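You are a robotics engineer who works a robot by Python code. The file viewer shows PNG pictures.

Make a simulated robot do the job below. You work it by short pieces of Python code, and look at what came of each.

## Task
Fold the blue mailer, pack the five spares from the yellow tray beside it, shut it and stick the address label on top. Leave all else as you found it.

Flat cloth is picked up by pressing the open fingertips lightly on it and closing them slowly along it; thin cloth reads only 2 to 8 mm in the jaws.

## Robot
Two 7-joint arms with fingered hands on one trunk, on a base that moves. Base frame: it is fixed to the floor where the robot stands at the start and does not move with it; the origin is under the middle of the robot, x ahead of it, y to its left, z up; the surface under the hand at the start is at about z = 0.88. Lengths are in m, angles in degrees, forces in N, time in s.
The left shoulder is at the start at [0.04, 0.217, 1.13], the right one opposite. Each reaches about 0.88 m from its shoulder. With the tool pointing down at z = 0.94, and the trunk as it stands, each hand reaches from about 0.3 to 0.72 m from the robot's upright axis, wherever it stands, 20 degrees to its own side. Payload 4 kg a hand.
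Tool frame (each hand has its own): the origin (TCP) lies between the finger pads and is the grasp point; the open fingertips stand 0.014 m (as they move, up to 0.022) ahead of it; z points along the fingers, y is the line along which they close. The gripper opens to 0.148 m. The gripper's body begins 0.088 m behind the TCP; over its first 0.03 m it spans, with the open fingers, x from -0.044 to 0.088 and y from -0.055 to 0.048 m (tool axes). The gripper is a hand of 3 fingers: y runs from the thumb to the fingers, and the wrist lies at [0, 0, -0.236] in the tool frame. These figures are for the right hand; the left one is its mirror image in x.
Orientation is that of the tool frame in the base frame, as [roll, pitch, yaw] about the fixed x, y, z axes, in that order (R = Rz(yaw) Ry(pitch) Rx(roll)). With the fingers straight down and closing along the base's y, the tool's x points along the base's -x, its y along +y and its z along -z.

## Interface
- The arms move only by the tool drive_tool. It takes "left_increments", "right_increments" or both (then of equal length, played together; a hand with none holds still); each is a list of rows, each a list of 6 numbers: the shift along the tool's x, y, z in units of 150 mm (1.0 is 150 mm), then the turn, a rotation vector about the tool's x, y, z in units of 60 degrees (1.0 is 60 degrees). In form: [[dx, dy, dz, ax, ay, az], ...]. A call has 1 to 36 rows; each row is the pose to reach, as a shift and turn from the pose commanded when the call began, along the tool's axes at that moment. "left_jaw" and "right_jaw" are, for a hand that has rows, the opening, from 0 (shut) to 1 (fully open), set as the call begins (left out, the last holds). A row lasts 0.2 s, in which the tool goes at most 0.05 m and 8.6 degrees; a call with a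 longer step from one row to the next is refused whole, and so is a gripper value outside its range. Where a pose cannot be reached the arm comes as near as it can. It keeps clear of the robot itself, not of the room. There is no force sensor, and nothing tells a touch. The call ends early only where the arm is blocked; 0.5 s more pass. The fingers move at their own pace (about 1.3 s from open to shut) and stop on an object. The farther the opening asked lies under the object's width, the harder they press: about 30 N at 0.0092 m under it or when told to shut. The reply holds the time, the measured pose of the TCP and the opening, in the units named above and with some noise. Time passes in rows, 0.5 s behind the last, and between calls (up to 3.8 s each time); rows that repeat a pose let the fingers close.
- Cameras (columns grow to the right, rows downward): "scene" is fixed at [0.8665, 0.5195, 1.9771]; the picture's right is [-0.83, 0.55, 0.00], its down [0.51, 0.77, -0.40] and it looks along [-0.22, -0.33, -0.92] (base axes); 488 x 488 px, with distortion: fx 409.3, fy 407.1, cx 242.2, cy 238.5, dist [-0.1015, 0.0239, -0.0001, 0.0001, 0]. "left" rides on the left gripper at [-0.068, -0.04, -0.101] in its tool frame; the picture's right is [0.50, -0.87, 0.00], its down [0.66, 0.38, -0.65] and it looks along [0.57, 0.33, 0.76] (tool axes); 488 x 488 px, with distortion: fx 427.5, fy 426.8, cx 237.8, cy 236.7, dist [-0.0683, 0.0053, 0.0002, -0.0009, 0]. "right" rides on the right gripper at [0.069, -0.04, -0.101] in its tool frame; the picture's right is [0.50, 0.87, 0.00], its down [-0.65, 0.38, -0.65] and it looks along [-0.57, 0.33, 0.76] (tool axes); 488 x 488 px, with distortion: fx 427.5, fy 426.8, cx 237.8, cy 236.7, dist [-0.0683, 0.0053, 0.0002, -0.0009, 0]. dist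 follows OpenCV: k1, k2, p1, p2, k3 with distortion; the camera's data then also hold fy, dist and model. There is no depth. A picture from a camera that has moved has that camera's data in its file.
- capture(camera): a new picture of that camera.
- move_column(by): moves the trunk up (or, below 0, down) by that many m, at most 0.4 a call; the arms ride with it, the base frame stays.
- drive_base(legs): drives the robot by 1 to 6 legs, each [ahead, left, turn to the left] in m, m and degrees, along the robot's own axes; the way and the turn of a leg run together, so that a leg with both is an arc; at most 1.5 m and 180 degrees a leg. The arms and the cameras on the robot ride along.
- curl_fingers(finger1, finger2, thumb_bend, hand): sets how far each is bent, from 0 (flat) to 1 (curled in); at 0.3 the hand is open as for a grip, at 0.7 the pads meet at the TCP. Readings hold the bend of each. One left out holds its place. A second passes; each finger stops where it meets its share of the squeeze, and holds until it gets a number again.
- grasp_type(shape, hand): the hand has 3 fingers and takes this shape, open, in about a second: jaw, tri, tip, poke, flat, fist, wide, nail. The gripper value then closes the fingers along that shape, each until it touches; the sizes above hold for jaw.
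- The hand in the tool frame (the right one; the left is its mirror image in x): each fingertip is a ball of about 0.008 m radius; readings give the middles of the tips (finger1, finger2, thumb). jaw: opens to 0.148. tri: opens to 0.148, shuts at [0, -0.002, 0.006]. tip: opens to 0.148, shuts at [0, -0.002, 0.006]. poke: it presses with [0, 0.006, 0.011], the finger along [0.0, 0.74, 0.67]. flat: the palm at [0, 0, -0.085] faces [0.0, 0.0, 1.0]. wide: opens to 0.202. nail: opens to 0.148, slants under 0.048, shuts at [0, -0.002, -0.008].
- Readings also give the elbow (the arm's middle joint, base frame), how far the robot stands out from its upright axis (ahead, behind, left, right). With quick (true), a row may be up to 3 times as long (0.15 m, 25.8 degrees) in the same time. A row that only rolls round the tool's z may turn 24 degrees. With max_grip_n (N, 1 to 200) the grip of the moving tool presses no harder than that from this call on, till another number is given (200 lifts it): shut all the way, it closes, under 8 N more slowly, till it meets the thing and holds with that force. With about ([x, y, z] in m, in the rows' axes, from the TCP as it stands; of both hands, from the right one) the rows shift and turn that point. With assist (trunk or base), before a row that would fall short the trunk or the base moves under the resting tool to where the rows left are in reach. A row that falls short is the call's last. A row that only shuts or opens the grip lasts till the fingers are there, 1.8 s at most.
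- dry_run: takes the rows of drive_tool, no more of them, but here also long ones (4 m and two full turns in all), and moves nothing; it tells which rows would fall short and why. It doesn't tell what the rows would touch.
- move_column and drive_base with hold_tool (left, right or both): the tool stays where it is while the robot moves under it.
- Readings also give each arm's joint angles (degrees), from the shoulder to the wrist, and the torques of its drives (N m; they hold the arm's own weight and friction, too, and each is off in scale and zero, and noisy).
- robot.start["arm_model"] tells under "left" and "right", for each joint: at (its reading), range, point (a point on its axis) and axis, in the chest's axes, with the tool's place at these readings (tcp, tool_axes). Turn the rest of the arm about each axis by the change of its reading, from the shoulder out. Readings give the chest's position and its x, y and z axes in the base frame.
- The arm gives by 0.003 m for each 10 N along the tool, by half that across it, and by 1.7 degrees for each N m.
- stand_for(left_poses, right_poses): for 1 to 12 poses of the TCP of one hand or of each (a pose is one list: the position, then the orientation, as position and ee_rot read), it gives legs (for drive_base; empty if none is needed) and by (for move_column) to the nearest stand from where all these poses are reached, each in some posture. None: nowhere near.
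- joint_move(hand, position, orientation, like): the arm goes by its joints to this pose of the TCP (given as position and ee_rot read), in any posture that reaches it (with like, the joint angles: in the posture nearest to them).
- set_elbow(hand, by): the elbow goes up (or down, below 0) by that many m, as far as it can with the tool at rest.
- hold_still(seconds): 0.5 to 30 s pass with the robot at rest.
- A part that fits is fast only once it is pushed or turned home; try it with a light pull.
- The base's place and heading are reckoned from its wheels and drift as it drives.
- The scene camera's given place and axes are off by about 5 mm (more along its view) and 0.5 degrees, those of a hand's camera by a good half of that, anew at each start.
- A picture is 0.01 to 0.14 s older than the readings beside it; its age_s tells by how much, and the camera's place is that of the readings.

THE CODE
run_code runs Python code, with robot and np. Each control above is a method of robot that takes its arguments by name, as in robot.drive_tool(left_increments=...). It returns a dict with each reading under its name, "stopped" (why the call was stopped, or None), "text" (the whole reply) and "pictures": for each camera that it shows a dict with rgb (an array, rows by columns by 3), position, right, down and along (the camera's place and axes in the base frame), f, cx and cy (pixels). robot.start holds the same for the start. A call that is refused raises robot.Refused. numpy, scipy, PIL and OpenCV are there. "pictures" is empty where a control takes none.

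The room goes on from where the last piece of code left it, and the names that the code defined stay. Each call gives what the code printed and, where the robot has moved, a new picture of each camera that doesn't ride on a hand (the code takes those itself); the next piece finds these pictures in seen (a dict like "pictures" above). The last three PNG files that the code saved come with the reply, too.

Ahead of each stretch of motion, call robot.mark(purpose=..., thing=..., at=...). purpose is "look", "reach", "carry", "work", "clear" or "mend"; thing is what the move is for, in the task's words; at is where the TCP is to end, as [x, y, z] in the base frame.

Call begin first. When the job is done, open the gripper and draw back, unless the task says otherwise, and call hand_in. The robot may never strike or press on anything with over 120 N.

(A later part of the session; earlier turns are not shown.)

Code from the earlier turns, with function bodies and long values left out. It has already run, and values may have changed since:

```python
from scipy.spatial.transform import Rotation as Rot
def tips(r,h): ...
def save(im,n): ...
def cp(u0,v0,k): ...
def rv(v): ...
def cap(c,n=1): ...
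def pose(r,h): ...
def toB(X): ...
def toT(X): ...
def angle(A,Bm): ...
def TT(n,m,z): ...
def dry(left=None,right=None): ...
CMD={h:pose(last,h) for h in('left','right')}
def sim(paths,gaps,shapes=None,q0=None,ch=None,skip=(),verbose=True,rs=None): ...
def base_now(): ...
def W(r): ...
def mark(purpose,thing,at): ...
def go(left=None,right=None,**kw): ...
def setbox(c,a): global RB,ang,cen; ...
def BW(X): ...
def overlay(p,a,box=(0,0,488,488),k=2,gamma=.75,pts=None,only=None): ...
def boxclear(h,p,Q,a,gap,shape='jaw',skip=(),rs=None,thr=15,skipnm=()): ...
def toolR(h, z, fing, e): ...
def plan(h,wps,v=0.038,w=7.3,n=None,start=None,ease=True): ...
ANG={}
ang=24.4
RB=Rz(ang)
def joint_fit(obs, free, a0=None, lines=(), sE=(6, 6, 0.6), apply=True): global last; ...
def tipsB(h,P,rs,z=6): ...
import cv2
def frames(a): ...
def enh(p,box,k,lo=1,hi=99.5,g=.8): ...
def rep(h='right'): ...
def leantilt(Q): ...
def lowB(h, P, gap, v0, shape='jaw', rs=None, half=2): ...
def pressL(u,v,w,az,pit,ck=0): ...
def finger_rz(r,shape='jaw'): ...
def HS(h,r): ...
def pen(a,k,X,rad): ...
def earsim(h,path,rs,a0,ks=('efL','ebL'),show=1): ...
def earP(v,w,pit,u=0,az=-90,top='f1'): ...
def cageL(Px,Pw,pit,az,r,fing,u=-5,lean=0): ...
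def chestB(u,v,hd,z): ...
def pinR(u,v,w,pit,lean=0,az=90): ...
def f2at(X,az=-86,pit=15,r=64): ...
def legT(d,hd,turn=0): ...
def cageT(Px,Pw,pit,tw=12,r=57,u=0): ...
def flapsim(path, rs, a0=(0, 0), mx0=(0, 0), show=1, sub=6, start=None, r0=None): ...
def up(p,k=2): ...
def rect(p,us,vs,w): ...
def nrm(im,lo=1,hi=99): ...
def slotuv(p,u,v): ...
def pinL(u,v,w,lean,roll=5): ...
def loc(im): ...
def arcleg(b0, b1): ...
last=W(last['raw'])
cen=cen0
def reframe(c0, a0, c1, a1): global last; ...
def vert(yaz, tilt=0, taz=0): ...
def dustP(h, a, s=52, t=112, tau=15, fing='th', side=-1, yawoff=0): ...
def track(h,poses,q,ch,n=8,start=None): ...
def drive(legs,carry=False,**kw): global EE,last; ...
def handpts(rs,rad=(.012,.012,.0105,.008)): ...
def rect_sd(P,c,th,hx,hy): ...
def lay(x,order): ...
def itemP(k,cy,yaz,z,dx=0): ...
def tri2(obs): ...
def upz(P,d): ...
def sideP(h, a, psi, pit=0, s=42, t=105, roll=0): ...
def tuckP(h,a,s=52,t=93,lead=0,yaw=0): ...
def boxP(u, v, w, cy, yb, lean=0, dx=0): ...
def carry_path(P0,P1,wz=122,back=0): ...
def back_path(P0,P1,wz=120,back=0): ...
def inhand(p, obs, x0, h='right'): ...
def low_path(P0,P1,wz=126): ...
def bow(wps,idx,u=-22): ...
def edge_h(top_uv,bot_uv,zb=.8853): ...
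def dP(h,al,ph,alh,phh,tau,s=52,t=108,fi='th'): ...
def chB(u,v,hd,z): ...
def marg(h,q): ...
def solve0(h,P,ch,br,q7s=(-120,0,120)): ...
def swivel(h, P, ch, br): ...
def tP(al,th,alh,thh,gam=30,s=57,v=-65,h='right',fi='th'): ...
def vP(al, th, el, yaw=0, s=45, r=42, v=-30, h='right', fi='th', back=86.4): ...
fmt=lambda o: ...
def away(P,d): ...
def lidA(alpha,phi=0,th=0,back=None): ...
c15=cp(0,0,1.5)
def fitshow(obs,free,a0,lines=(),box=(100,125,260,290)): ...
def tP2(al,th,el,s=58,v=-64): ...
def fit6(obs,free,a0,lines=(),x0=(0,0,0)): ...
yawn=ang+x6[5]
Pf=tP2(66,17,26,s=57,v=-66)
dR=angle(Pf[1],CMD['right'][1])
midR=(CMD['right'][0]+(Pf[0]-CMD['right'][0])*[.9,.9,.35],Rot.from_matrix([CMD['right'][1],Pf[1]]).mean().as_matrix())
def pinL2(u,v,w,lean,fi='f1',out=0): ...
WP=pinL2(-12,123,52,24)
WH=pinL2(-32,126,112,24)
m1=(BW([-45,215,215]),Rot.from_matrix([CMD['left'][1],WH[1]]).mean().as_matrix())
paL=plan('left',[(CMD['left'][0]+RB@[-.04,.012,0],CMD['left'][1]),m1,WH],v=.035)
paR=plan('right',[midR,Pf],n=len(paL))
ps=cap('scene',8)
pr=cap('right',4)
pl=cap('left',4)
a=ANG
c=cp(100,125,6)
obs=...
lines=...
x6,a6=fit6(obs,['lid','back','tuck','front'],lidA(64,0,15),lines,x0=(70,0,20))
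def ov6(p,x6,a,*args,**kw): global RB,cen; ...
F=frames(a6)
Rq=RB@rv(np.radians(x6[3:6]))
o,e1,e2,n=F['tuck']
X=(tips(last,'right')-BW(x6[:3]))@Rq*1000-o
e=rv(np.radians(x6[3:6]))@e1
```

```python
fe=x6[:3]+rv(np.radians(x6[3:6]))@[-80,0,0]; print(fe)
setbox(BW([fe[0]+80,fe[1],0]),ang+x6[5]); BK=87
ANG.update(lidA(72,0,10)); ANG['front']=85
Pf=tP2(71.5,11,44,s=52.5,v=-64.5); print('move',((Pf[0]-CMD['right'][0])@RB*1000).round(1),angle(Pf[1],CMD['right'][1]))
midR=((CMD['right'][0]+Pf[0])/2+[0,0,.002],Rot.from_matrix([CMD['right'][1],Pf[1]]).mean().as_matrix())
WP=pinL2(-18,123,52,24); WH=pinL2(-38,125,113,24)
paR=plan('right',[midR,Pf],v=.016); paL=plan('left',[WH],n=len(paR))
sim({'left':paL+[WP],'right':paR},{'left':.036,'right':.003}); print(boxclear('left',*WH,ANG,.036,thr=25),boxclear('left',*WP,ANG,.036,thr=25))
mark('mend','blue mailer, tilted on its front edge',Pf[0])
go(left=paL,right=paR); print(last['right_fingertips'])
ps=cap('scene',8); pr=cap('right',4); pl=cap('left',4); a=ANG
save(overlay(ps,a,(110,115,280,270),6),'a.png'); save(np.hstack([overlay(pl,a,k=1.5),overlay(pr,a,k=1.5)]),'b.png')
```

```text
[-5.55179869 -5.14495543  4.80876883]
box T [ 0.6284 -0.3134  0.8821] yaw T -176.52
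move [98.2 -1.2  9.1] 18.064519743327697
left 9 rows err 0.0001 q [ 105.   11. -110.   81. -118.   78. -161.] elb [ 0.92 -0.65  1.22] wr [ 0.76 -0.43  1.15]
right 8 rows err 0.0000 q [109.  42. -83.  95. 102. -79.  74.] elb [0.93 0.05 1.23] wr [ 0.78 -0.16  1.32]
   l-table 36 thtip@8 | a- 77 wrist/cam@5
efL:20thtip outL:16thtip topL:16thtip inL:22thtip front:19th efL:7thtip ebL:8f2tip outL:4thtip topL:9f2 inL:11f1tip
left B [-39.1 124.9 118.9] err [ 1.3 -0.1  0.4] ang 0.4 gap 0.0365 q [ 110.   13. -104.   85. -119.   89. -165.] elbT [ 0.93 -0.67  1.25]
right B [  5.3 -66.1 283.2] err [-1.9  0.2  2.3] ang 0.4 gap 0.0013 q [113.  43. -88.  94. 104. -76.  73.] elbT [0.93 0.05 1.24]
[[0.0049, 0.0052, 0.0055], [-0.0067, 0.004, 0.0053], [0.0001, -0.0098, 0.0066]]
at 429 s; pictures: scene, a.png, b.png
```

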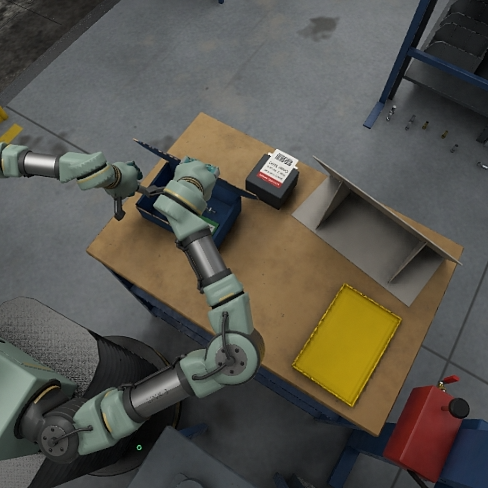

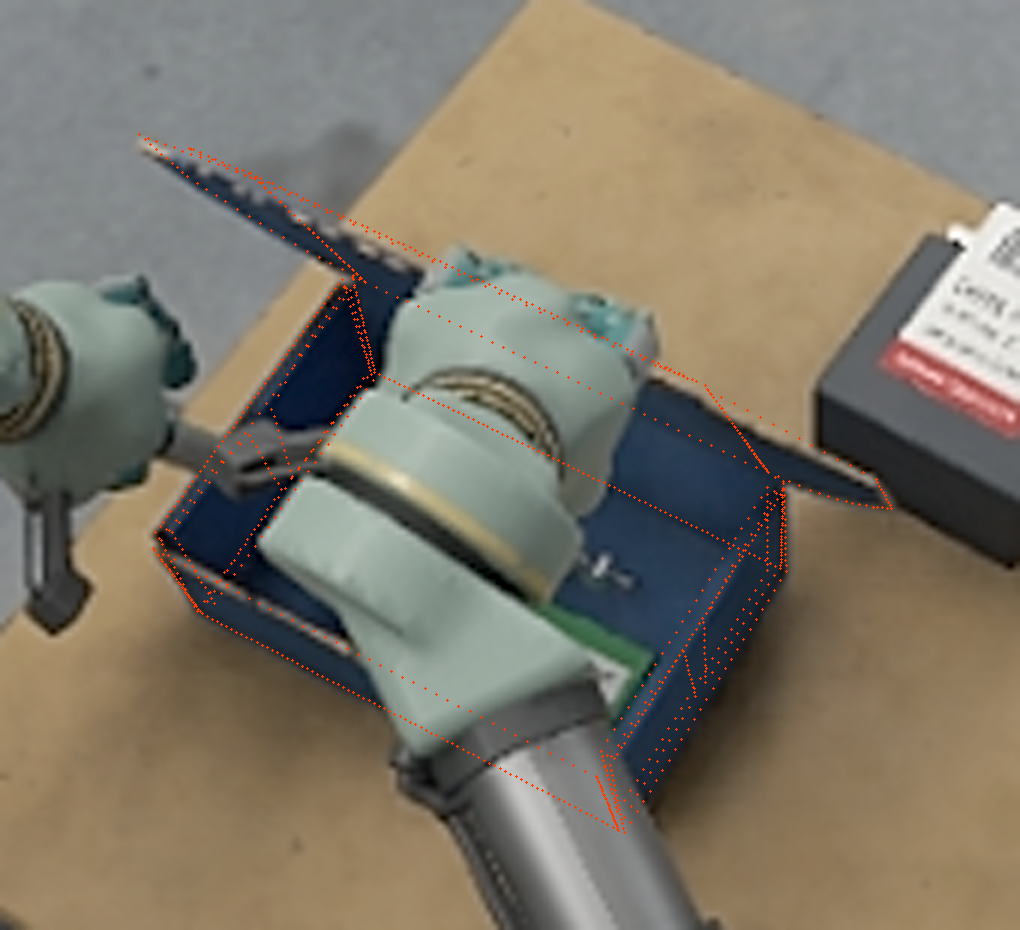

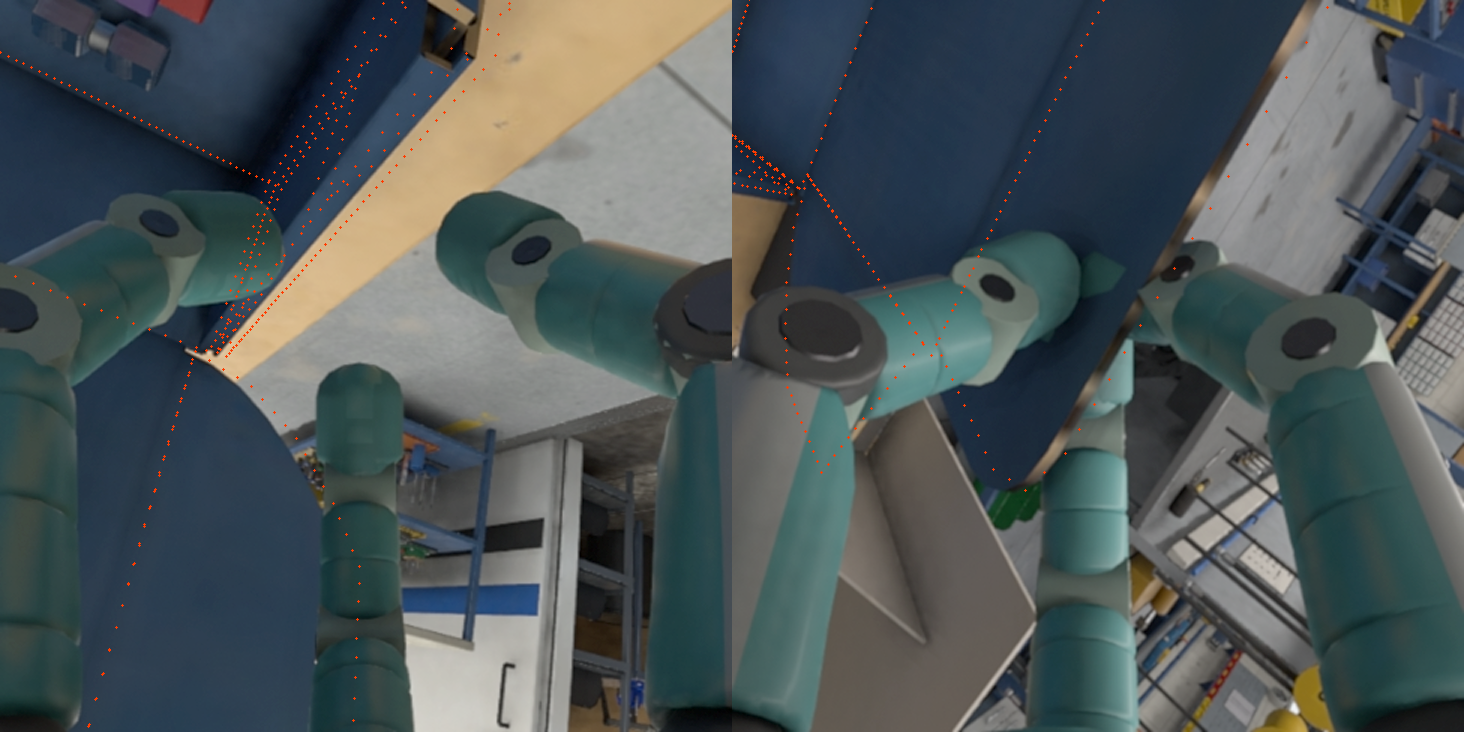

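```python
WP=pinL2(-18,121.5,52,24)
mark('reach','left side wall of the blue mailer, to hold it down',WP[0])
go(left=plan('left',[upz(WP,.03),WP],v=.025))
r0=last
go(left=[WP]*4,left_jaw=0,max_grip_n=38); rep('left'); print(last['left_fingertips'],last['right_fingertips'])
pl=cap('left',4); save(overlay(pl,ANG,k=2),'b.png')
```

```text
left B [-17.6 121.9  58.8] err [2.8 0.4 1.3] ang 0.4 gap 0.0365 q [ 102.   11. -104.   81. -124.   84. -164.] elbT [ 0.91 -0.66  1.2 ]
left B [-17.5 121.6  58.5] err [2.9 0.1 1. ] ang 0.4 gap 0.0071 q [ 102.   11. -104.   81. -124.   85. -164.] elbT [ 0.91 -0.66  1.2 ]
[[-15.8, 105.3, 54.2], [-11.9, 125.2, 55.8], [-21.8, 125.3, 52.6]] [0.66, 0.71, 0.69] F [ 0.7  0.9 -3.8] other [  6.7 -67.4 282.3] []
[[-0.0142, 0.008, 0.0046], [0.0051, 0.0017, 0.0048], [0.0, -0.0073, 0.0037]] [[0.0049, 0.0052, 0.0055], [-0.0067, 0.004, 0.0053], [0.0001, -0.0098, 0.0066]]
at 434 s; pictures: scene, b.png
```

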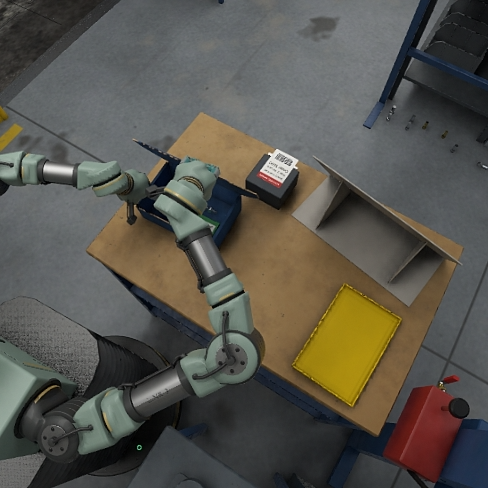

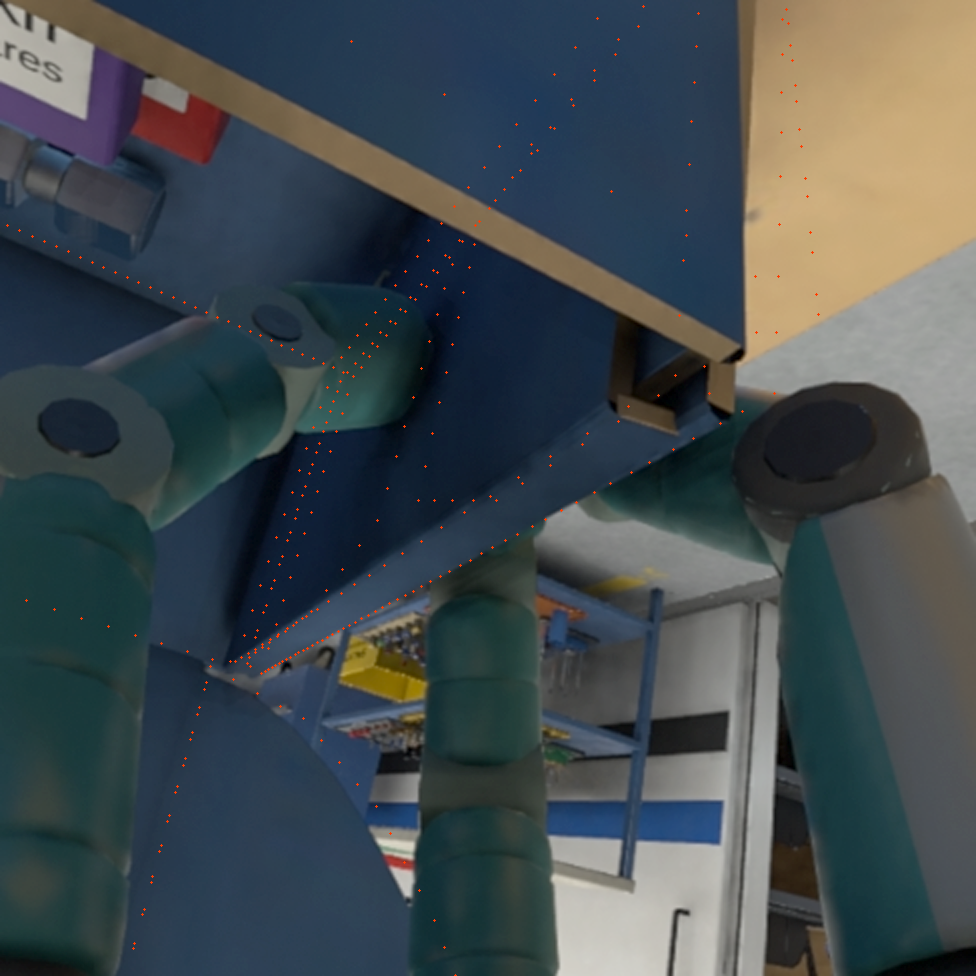

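```python
KT=[(73,16,31),(76,30,18),(78,48,7),(79,75,5),(78,112,5)]
seq=[tP2(*k,s=53,v=-65) for k in KT]
WPp=upz(WP,-.0145)
paL=plan('left',[WPp],n=2,ease=False); paR=[CMD['right']]*2+plan('right',seq[:3],v=.014,w=5)
sim({'left':paL,'right':paR+plan('right',seq[3:],v=.016,start=seq[2])},{'left':.007,'right':.003})
mark('work','tuck flap of the blue mailer',seq[-1][0]); r0=last
go(left=paL,right=paR,max_grip_n=35); rep('left'); rep('right'); print(last['right_fingertips'])
ps=cap('scene',6); pr=cap('right',3); pl=cap('left',3); a=lidA(78,0,48)
save(overlay(ps,a,(110,115,280,270),6),'a.png'); save(np.hstack([overlay(pl,a,k=1.5),overlay(pr,a,k=1.5)]),'b.png')
```

```text
left 2 rows err 0.0001 q [ 105.   10. -113.   82. -116.   75. -158.] elb [ 0.91 -0.65  1.21] wr [ 0.76 -0.43  1.14]
right 17 rows err 0.0001 q [ 74.  51. -72. 121.  24. -63.  93.] elb [0.95 0.09 1.07] wr [ 0.84 -0.16  1.11]
   l-table 27 thtip@1 | a- 73 wrist/cam@9
left B [-19.7 122.6  54.9] err [ 0.8  1.1 11.9] ang 0.8 gap 0.0076 q [ 102.   11. -105.   81. -125.   84. -163.] elbT [ 0.91 -0.66  1.2 ]
right B [  1.5 -67.3 264.2] err [ 0.6 -0.4  0.3] ang 0.6 gap 0.002 q [ 92.  52. -83. 120.  36. -63.  96.] elbT [0.94 0.09 1.14]
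[[-17.1, 107.0, 52.2], [-13.1, 125.4, 52.7], [-22.9, 125.1, 50.8]] [0.66, 0.71, 0.69] F [-1.9  0.6 19.9] other [  1.5 -67.3 264.2] []
[[5.9, -61.0, 268.9], [9.1, -72.1, 267.2], [4.9, -65.8, 255.3]] [0.71, 0.71, 0.69] F [ 4.3  4.  -1.6] other [-19.7 122.6  54.9] []
[[0.0049, 0.0052, 0.0055], [-0.0067, 0.004, 0.0053], [0.0, -0.0084, 0.0048]]
at 437 s; pictures: scene, a.png, b.png
```

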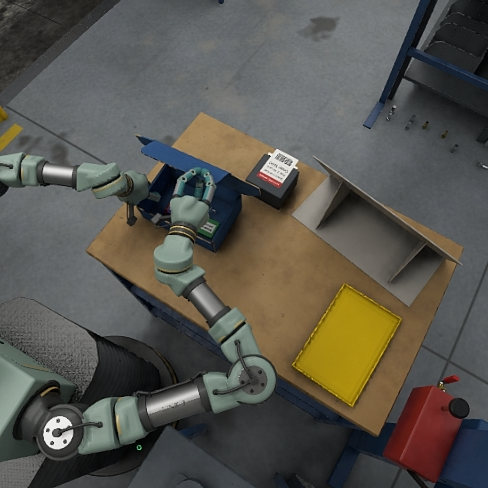

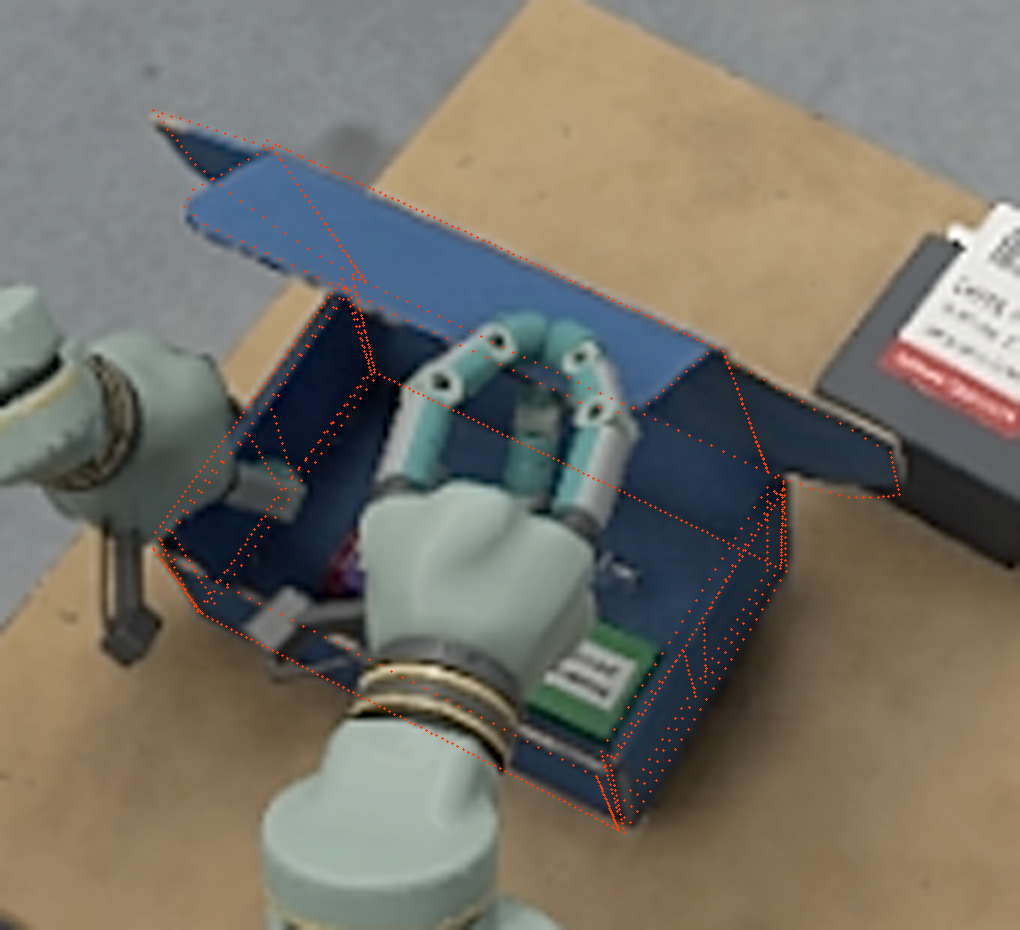

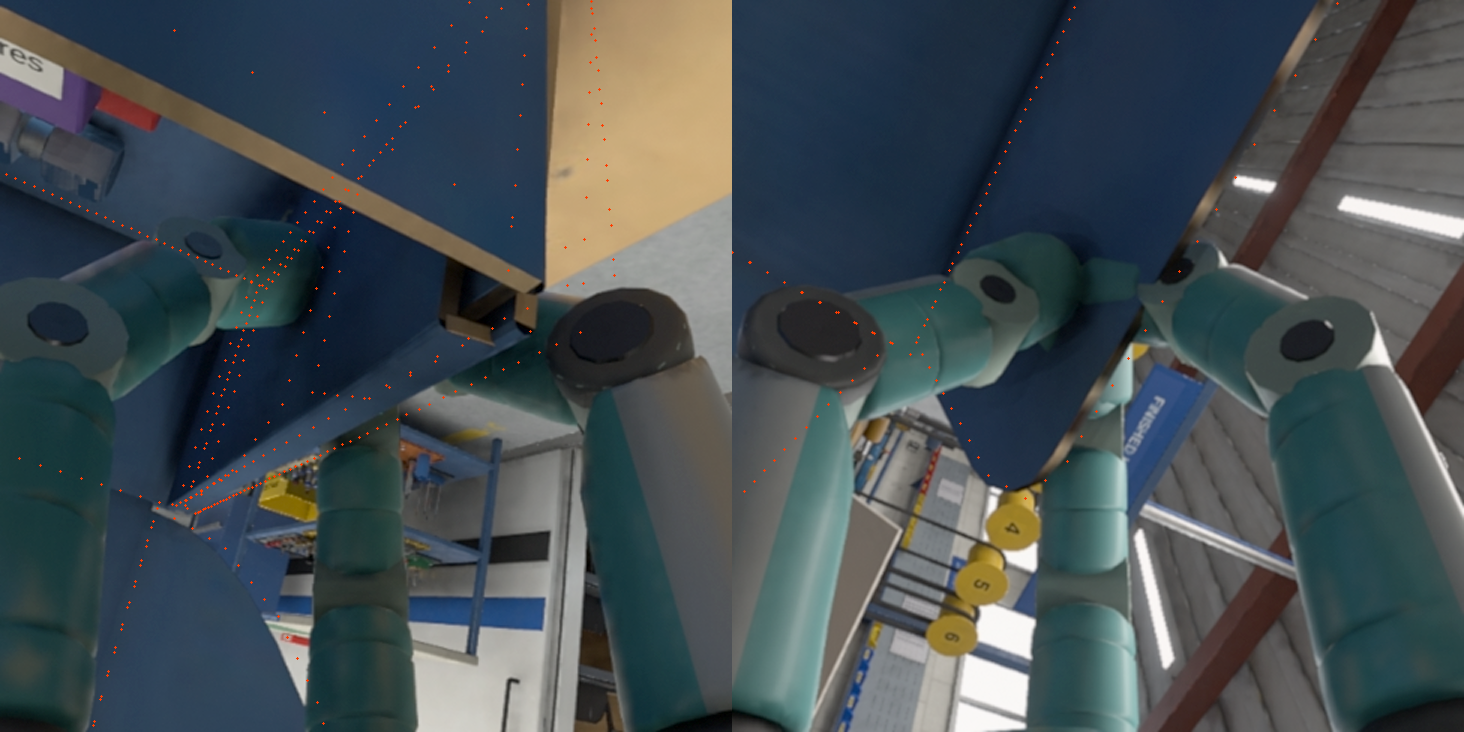

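```python
KT2=[(79,75,3),(78,113,0)]; seq2=[tP2(*k,s=53,v=-65) for k in KT2]
paR=plan('right',seq2,v=.014,w=5); sim({'right':paR},{'right':.003}); print(boxclear('right',*seq2[-1],lidA(78,0,113),.003,rs=(8,8,9),thr=30))
if dry(right=paR):
    r0=last; go(right=paR); rep('right'); print(last['right_fingertips'])
    ps=cap('scene',6); pr=cap('right',3); pl=cap('left',3); a=lidA(78,0,113)
    save(overlay(ps,a,(110,115,280,270),6),'a.png'); save(np.hstack([overlay(pl,a,k=1.5),overlay(pr,a,k=1.5)]),'b.png')
```

```text
right 6 rows err 0.0000 q [ 74.  51. -77. 120.  12. -60.  99.] elb [0.96 0.1  1.07] wr [ 0.85 -0.16  1.09]
   a- 79 wrist/cam@0
tuck:-5f2tip
DRY: ok
right B [  1.7 -68.2 212.6] err [-0.6 -1.3  6.3] ang 1.3 gap 0.0012 q [ 78.  52. -81. 120.  10. -60. 103.] elbT [0.95 0.1  1.08]
[[5.6, -61.6, 218.7], [6.9, -70.8, 219.4], [7.8, -66.3, 204.3]] [0.7, 0.71, 0.7] F [ 3.1 -0.8 10.8] other [-19.9 122.7  54.9] []
[[0.0051, 0.0059, 0.0059], [-0.0041, 0.0067, 0.0043], [-0.0001, -0.0085, 0.0062]]
at 439 s; pictures: scene, a.png, b.png
```

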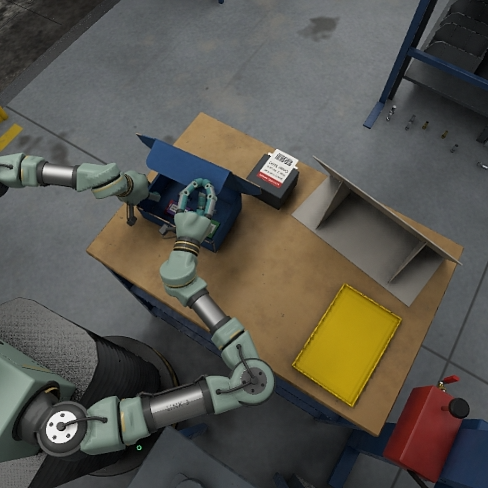

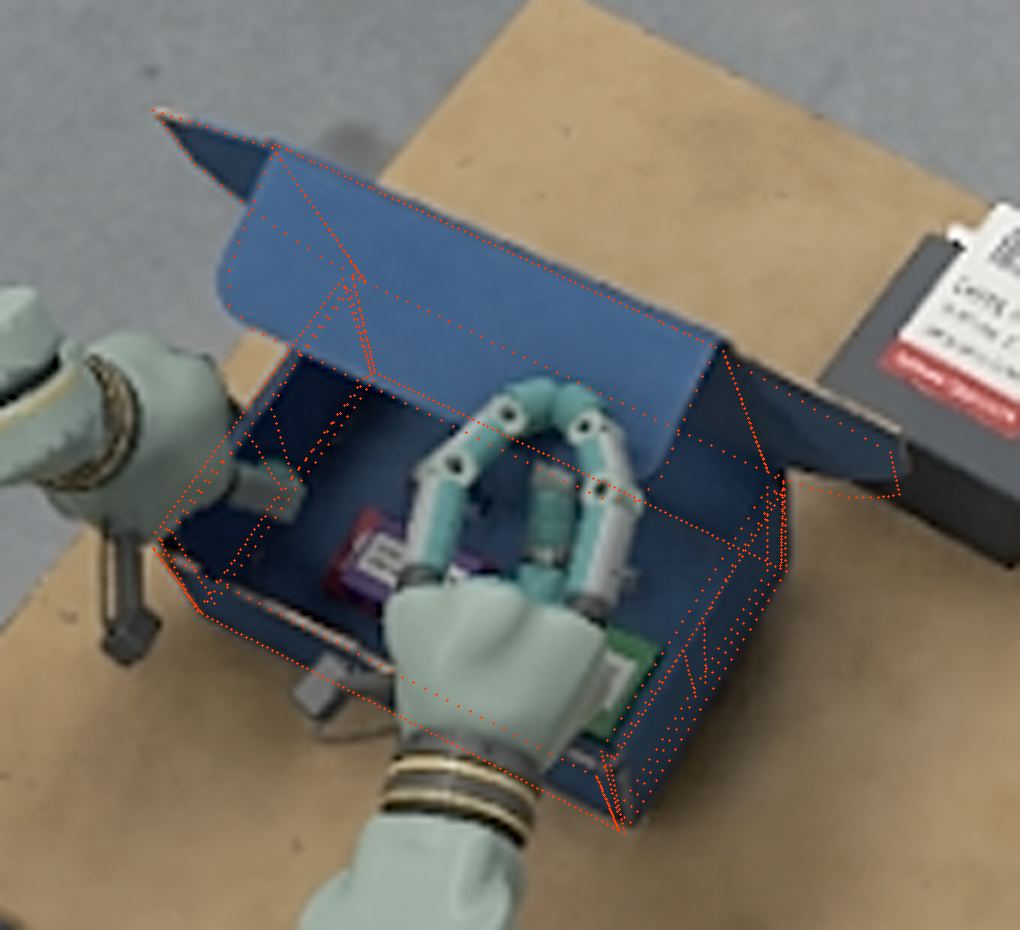

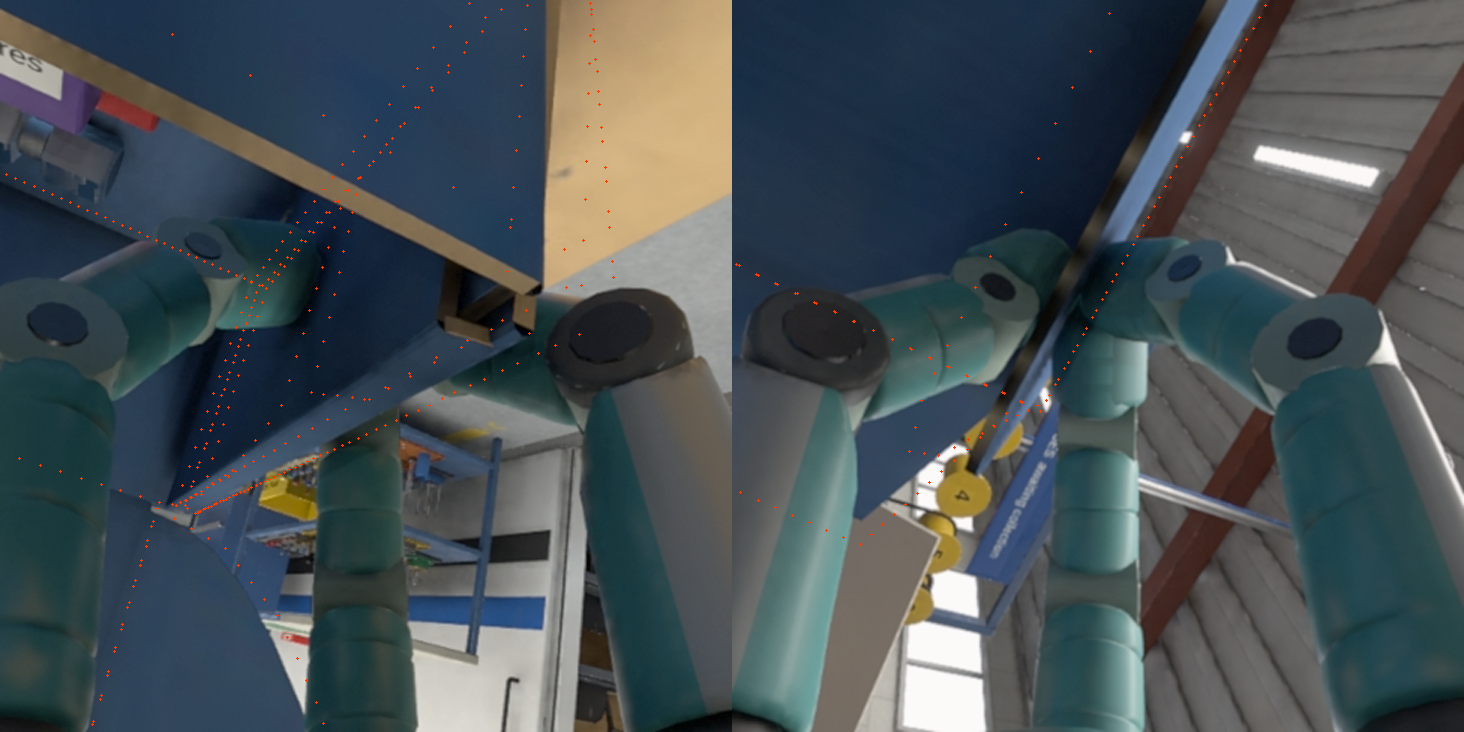

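```python
aR=lidA(77,0,56)
DS=np.array([-.075,0,0])
DR0=dP('right',77,0,77,8,35,s=55,t=104); DL0=dP('left',77,0,77,14,35,s=55,t=104)
HRp=(away(DR0,.055)[0]+RB@DS,DR0[1]); HLp=(away(DL0,.055)[0]+RB@DS,DL0[1])
def slerp(Q0,Q1,t): return Rot.from_rotvec(Rot.from_matrix(Q1@Q0.T).as_rotvec()*t).as_matrix()@Q0
E1=tP2(78,85,4,s=54,v=-65); E2=tP2(77,62,10,s=62,v=-66); E3=(E2[0]+RB@[-.040,-.014,.006],slerp(E2[1],HRp[1],.12))
E4=(BW([-52,-150,252]),slerp(E2[1],HRp[1],.6))
paR=plan('right',[E1,E2,E3,E4,HRp],v=.022,w=7)
print(len(paR),[boxclear('right',p,Q,aR,.03,thr=12) for p,Q in paR[4:]])
WHo=pinL2(-30,123,110,24)
paL=[upz(WP,-.006),WP,WP,WP]+plan('left',[upz(WP,.025),WHo,(BW([-35,175,190]),slerp(WHo[1],HLp[1],.6)),HLp],v=.03,start=WP)
print(len(paL),[boxclear('left',p,Q,aR,.036,thr=12) for p,Q in paL[4:]])
sim({'left':paL,'right':paR},{'left':.036,'right':.036}); dry(left=paL,right=paR)
```

```text
16 ['tuck:7f2tip', '', '', '', '', '', '', '', '', '', '', '']
16 ['efL:6thtip ebL:8f2tip outL:2thtip topL:4f2 inL:11thtip', 'efL:6thtip outL:3thtip topL:3thtip inL:11thtip', '', '', '', '', '', '', '', '', '', '']
left 16 rows err 0.0001 q [ 105.   35.  -86.   79.  -91.   79. -150.] elb [ 0.98 -0.79  1.22] wr [ 0.76 -0.64  1.29]
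right 16 rows err 0.0001 q [ 103.   50.  -79.   64.  148. -103.   58.] elb [0.95 0.09 1.19] wr [0.7  0.03 1.3 ]
   l-table 30 thtip@0
DRY: ok
at 439 s; pictures: scene
```

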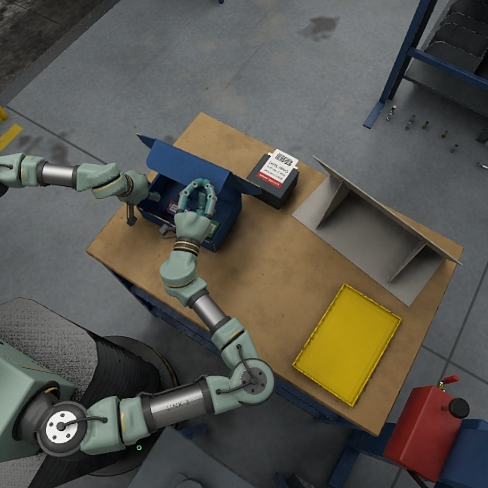

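```python
ps=cap('scene',4); pl=cap('left',2); pr=cap('right',2)
for a,b in zip(paL,paR): print(toB(a[0]).round(0),toB(b[0]).round(0))
from PIL import Image
Image.fromarray(cv2.resize(ps['rgb'].astype(np.uint8),None,fx=2,fy=2,interpolation=cv2.INTER_CUBIC)).save('s.png')
Image.fromarray(np.hstack([pl['rgb'],pr['rgb']]).astype(np.uint8)).save('h.png')
```

```text
[-20. 122.  51.] [ -1. -67. 215.]
[-20. 122.  57.] [ -8. -67. 233.]
[-20. 122.  57.] [-14. -68. 252.]
[-20. 122.  57.] [-30. -71. 257.]
[-20. 122.  71.] [-51. -78. 259.]
[-25. 122.  99.] [-58. -89. 259.]
[-34. 124. 121.] [ -60. -101.  258.]
[-37. 131. 138.] [ -60. -114.  257.]
[-38. 142. 153.] [ -58. -127.  256.]
[-37. 154. 166.] [ -55. -140.  254.]
[-36. 166. 179.] [ -51. -152.  252.]
[-35. 176. 192.] [ -48. -164.  249.]
[-34. 184. 204.] [ -43. -175.  245.]
[-33. 192. 217.] [ -37. -187.  240.]
[-32. 199. 228.] [ -31. -198.  235.]
[-31. 201. 232.] [ -28. -202.  233.]
at 439 s; pictures: s.png, h.png
```

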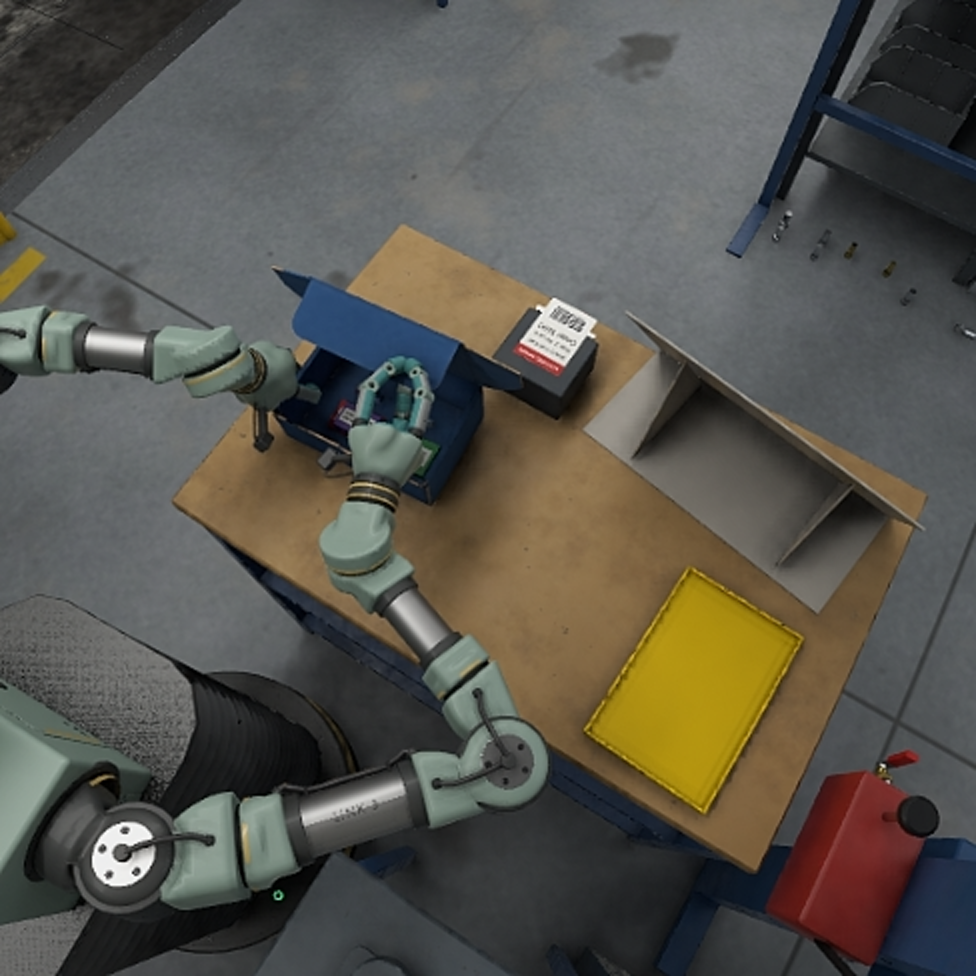

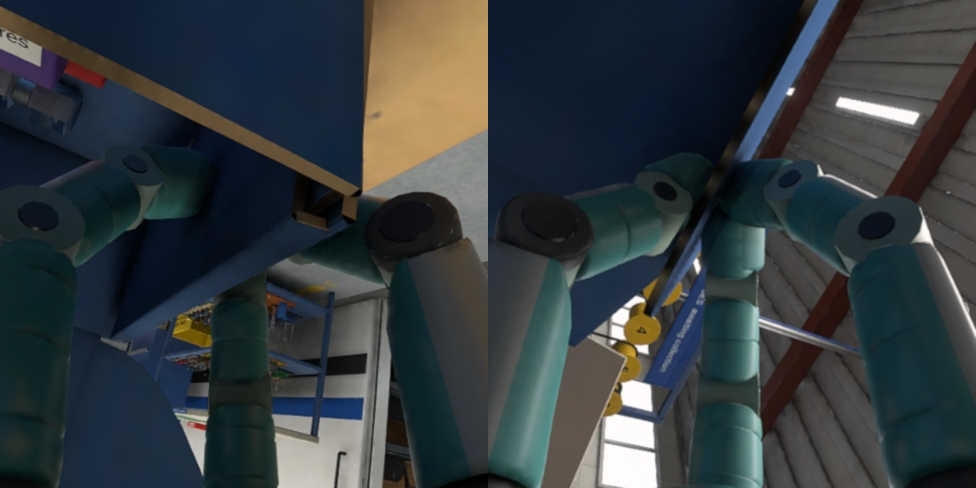

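```python
mark('clear','blue mailer (let go of tuck and side wall)',paR[-1][0])
r=go(left=paL,right=paR,left_jaw=.18,right_jaw=.245)
ps=cap('scene',4); pl=cap('left',2); pr=cap('right',2)
save(enh(ps,(90,100,310,290),4),'s.png')
save(np.hstack([enh(pl,(0,0,488,488),1),enh(pr,(0,0,488,488),1)]),'h.png')
```

```text
left B [-28.7 200.5 231.7] err [ 2.7 -0.9 -0.4] ang 0.4 gap 0.0361 q [ 102.   35.  -78.   80.  -98.   84. -148.] elbT [ 0.97 -0.79  1.2 ]
right B [ -26.9 -203.7  230.9] err [ 0.9 -1.8 -2. ] ang 0.3 gap 0.0362 q [108.  51. -89.  65. 152. -98.  53.] elbT [0.96 0.09 1.21]
at 444 s; pictures: scene, s.png, h.png
```

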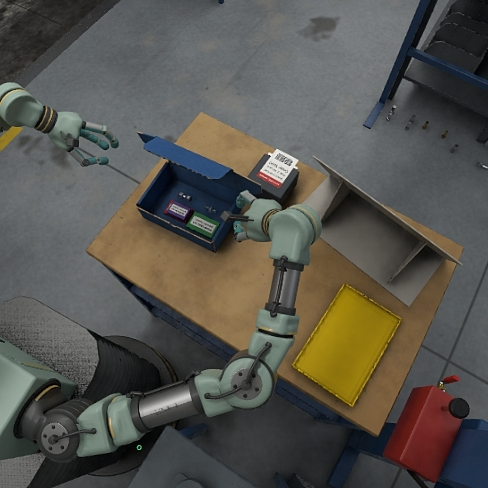

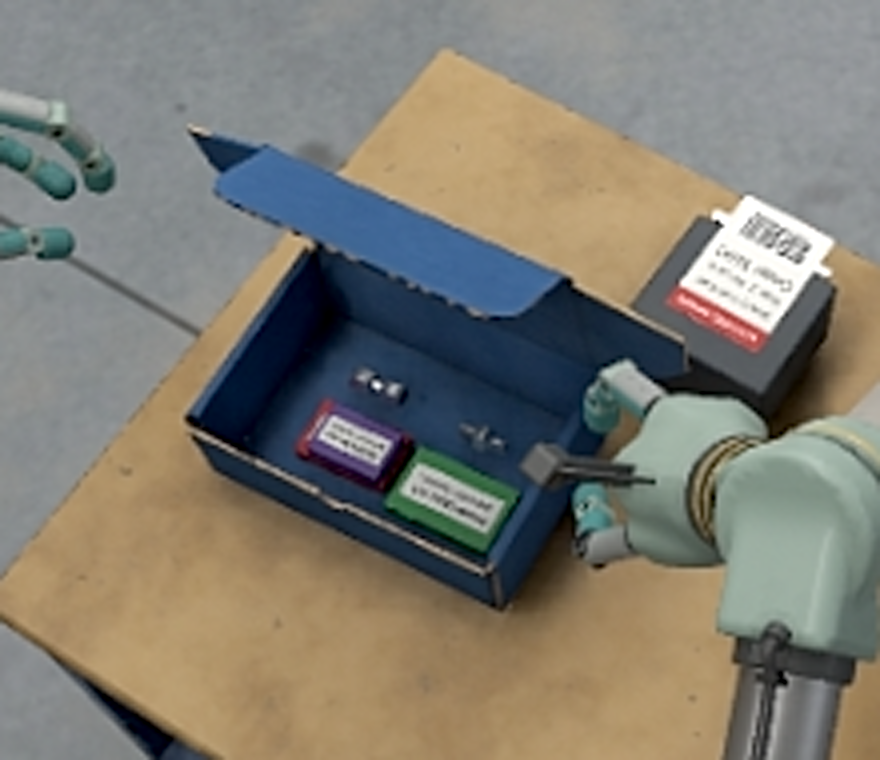

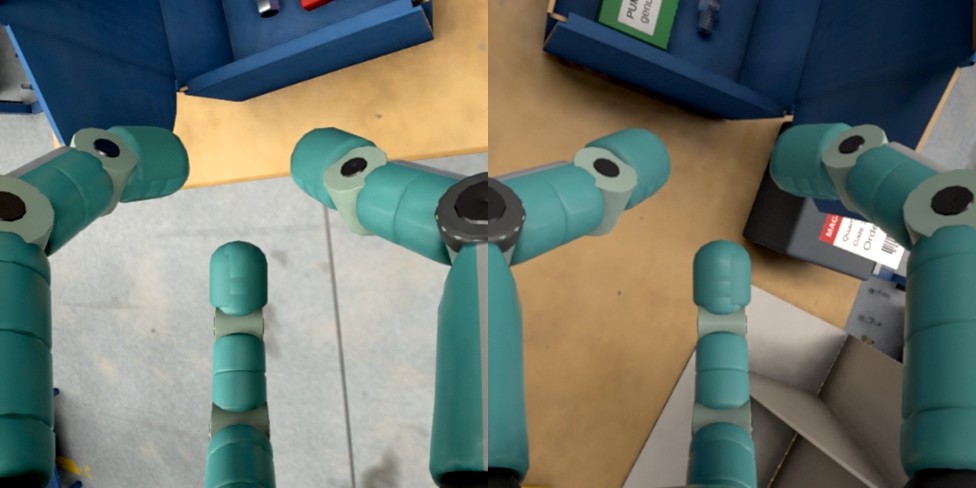

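```python
A0=lidA(77,0,56)
save(overlay(ps,A0,(120,115,280,260),6),'s.png')
save(overlay(pl,A0,(0,0,488,244),2),'l.png'); save(overlay(pr,A0,(0,0,488,244),2),'r.png')
```

```text
at 444 s; pictures: s.png, l.png, r.png
```

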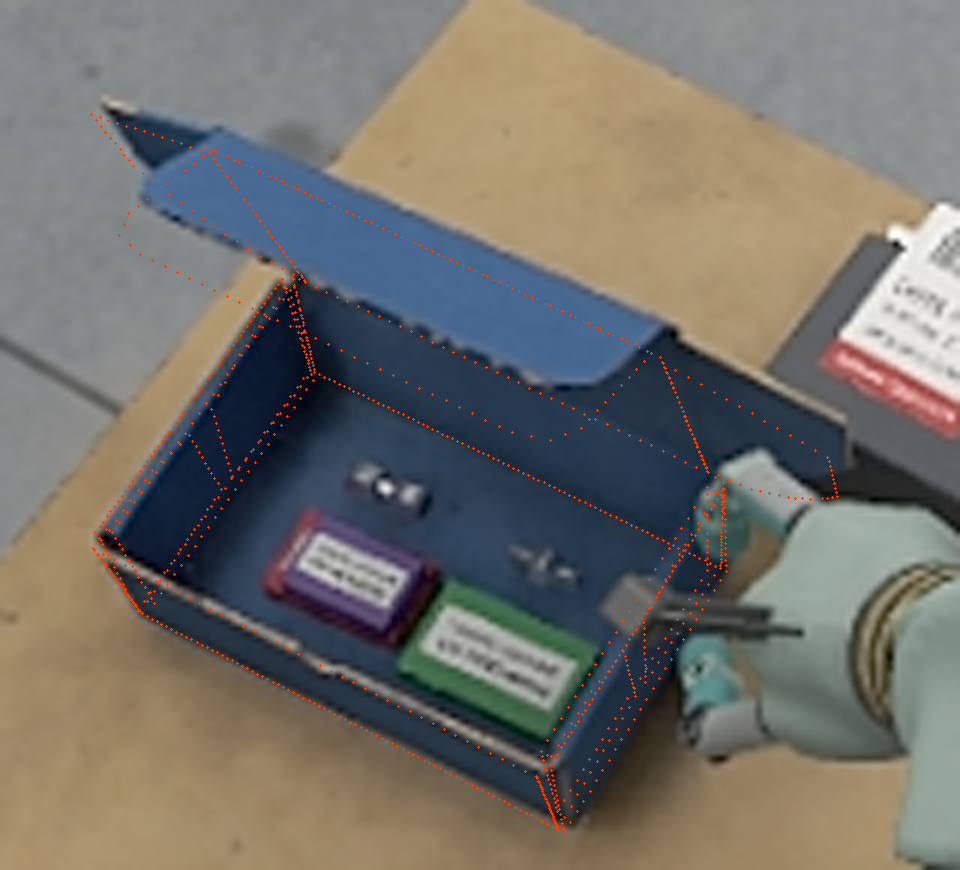

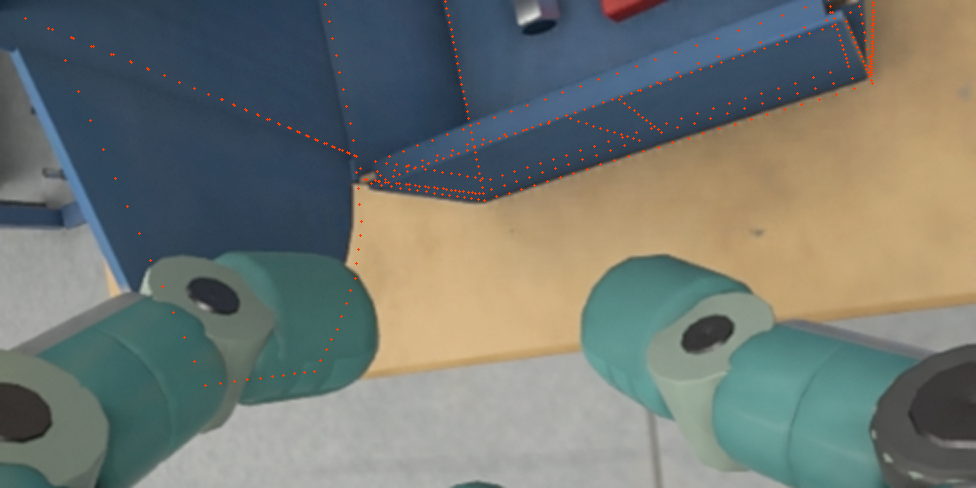

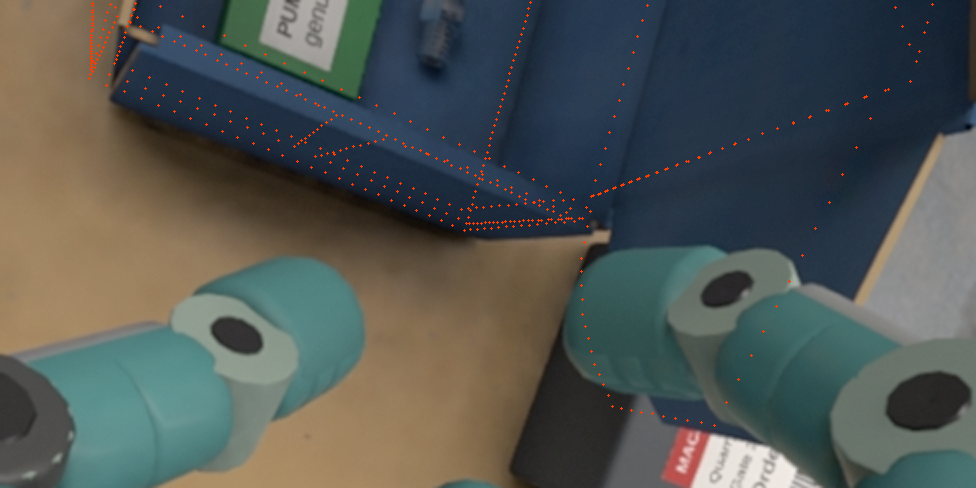

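```python
c=cp(120,115,6); hh=cp(0,0,2)
obs=[('dustL',74,122,ps,c(104,99)),('tuck',0,108,ps,c(222,128)),('lid',154,-112,ps,c(675,328)),('dustR',74,122,ps,c(848,412)),
('front',82.5,120,ps,c(100,540)),('front',82.5,-120,ps,c(548,765)),('base',-79.5,-123,ps,c(562,828)),('base',-79.5,123,ps,c(146,615)),
('dustL',0,147,pl,hh(14,50)),('dustR',0,147,pr,hh(940,135)),('base',79.5,123,pl,hh(484,202)),('base',-79.5,123,pl,hh(868,78)),('base',-79.5,-123,pr,hh(112,98)),('base',79.5,-123,pr,hh(470,238))]
lines=[('tuck',(77,88),(77,-88),ps,c(200,228)),('tuck',(77,88),(77,-88),ps,c(520,372))]
a=joint_fit(obs,['back','lid','tuck','front'],a0=A0,lines=lines,sE=(3,3,.3),apply=False)
save(enh(pl,(120,0,488,130),2.6),'l.png'); save(enh(pr,(0,0,368,140),2.6),'r.png')
```

```text
res [-0.6 -0.4  0.6 -0.   0.7 -0.8 -0.8  2.6  0.   1.   0.3 -0.5  2.3 -0.2
 -1.6 -0.2 -0.4  0.6 -1.2 -0.3 -0.3 -0.3 -0.3 -1.  -1.1 -0.2  1.3 -0.4
 -0.1  0.1] shift [ 1.8 -0.1] turn 1.21 drift [-2.5  2.1] -0.13 {'back': 80.6, 'lid': 21.4, 'tuck': 49.1, 'front': 88.3}
at 444 s; pictures: l.png, r.png
```

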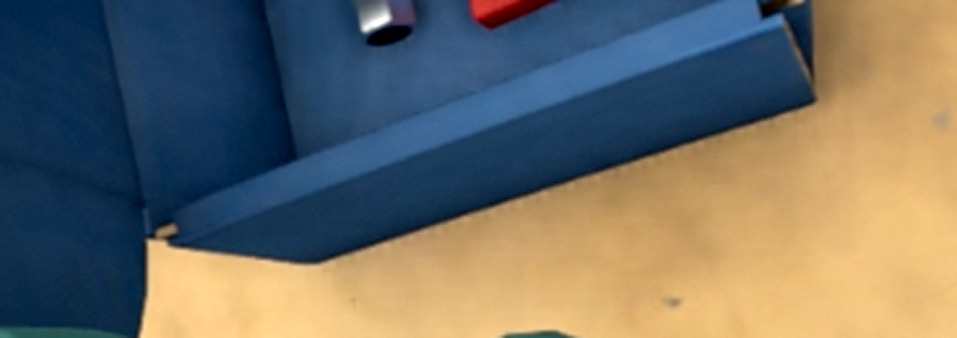

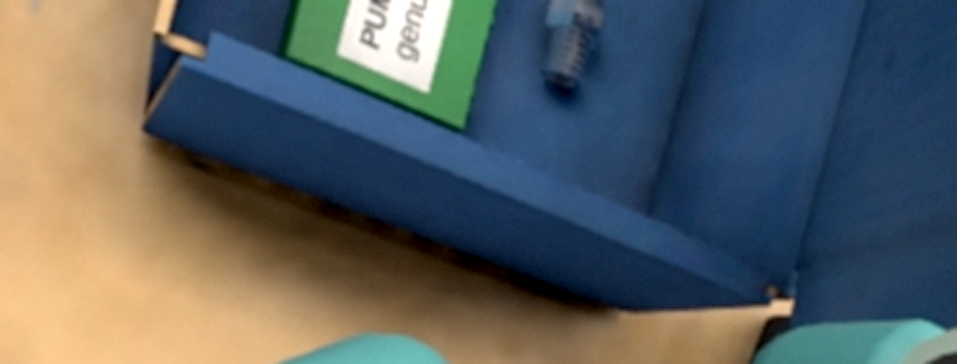

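```python
cl=cp(120,0,2.6); cr=cp(0,0,2.6)
obs2=obs+[('front',82.5,-120,pr,cr(158,33)),('back',82,-120,pr,cr(792,305)),('back',82,120,pl,cl(152,235))]
a=joint_fit(obs2,['back','lid','tuck','front'],a0=A0,lines=lines,sE=(3,3,.3),apply=True)
BK=a['back']; AL0=180-a['back']-a['lid']; TH0=a['tuck']; print(BK,AL0,TH0)
for h,phh in(('left',14),('right',8)):
    P=dP(h,AL0,0,AL0,phh,35,s=55,t=104); H=away(P,.055); p,Q=pose(last,h)
    print(h,'grasp',toB(P[0]).round(1),'hover',toB(H[0]).round(1),'now',toB(p).round(1),'ang',angle(Q,P[1]), 'z',(RB.T@P[1][:,2]).round(2))
print(base_now()); print(toT(cen))
save(overlay(ps,a,(120,115,280,260),6),'s.png')
save(overlay(pl,a,(0,0,488,244),2),'l.png'); save(overlay(pr,a,(0,0,488,244),2),'r.png')
```

```text
res [-0.8 -0.3  0.6 -0.3  0.8 -1.  -0.8  2.7 -0.1  1.5  0.3 -0.   2.6 -0.4
 -1.3 -0.3 -0.8 -0.2 -0.9 -0.7 -0.2 -0.4 -0.1 -1.1 -1.3 -0.2  1.1 -0.4
  0.3  0.1 -0.3 -0.8 -1.6  0.8 -0.1  0.1] shift [ 2.3 -0.5] turn 1.22 drift [-1.6  1.9] -0.14 {'back': 83.1, 'lid': 17.7, 'tuck': 50.6, 'front': 87.4}
box T [ 0.626  -0.313   0.8821] yaw T -175.30
83.10390079884911 79.15127827632016 50.60071557922788
left grasp [ 70.9 170.8 190.2] hover [ 54.9 201.4 233. ] now [-27.8 203.5 231.7] ang 2.607468195399807 z [ 0.29 -0.56 -0.78]
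right grasp [  71.3 -170.7  190.3] hover [  58.5 -201.9  233.7] now [ -35.6 -200.6  230.9] ang 2.2740603083353395 z [ 0.23  0.57 -0.79]
[   1.28737976   -0.36348059 -174.30261598]
[ 0.62601796 -0.31304982  0.88207619]
at 444 s; pictures: s.png, l.png, r.png
```

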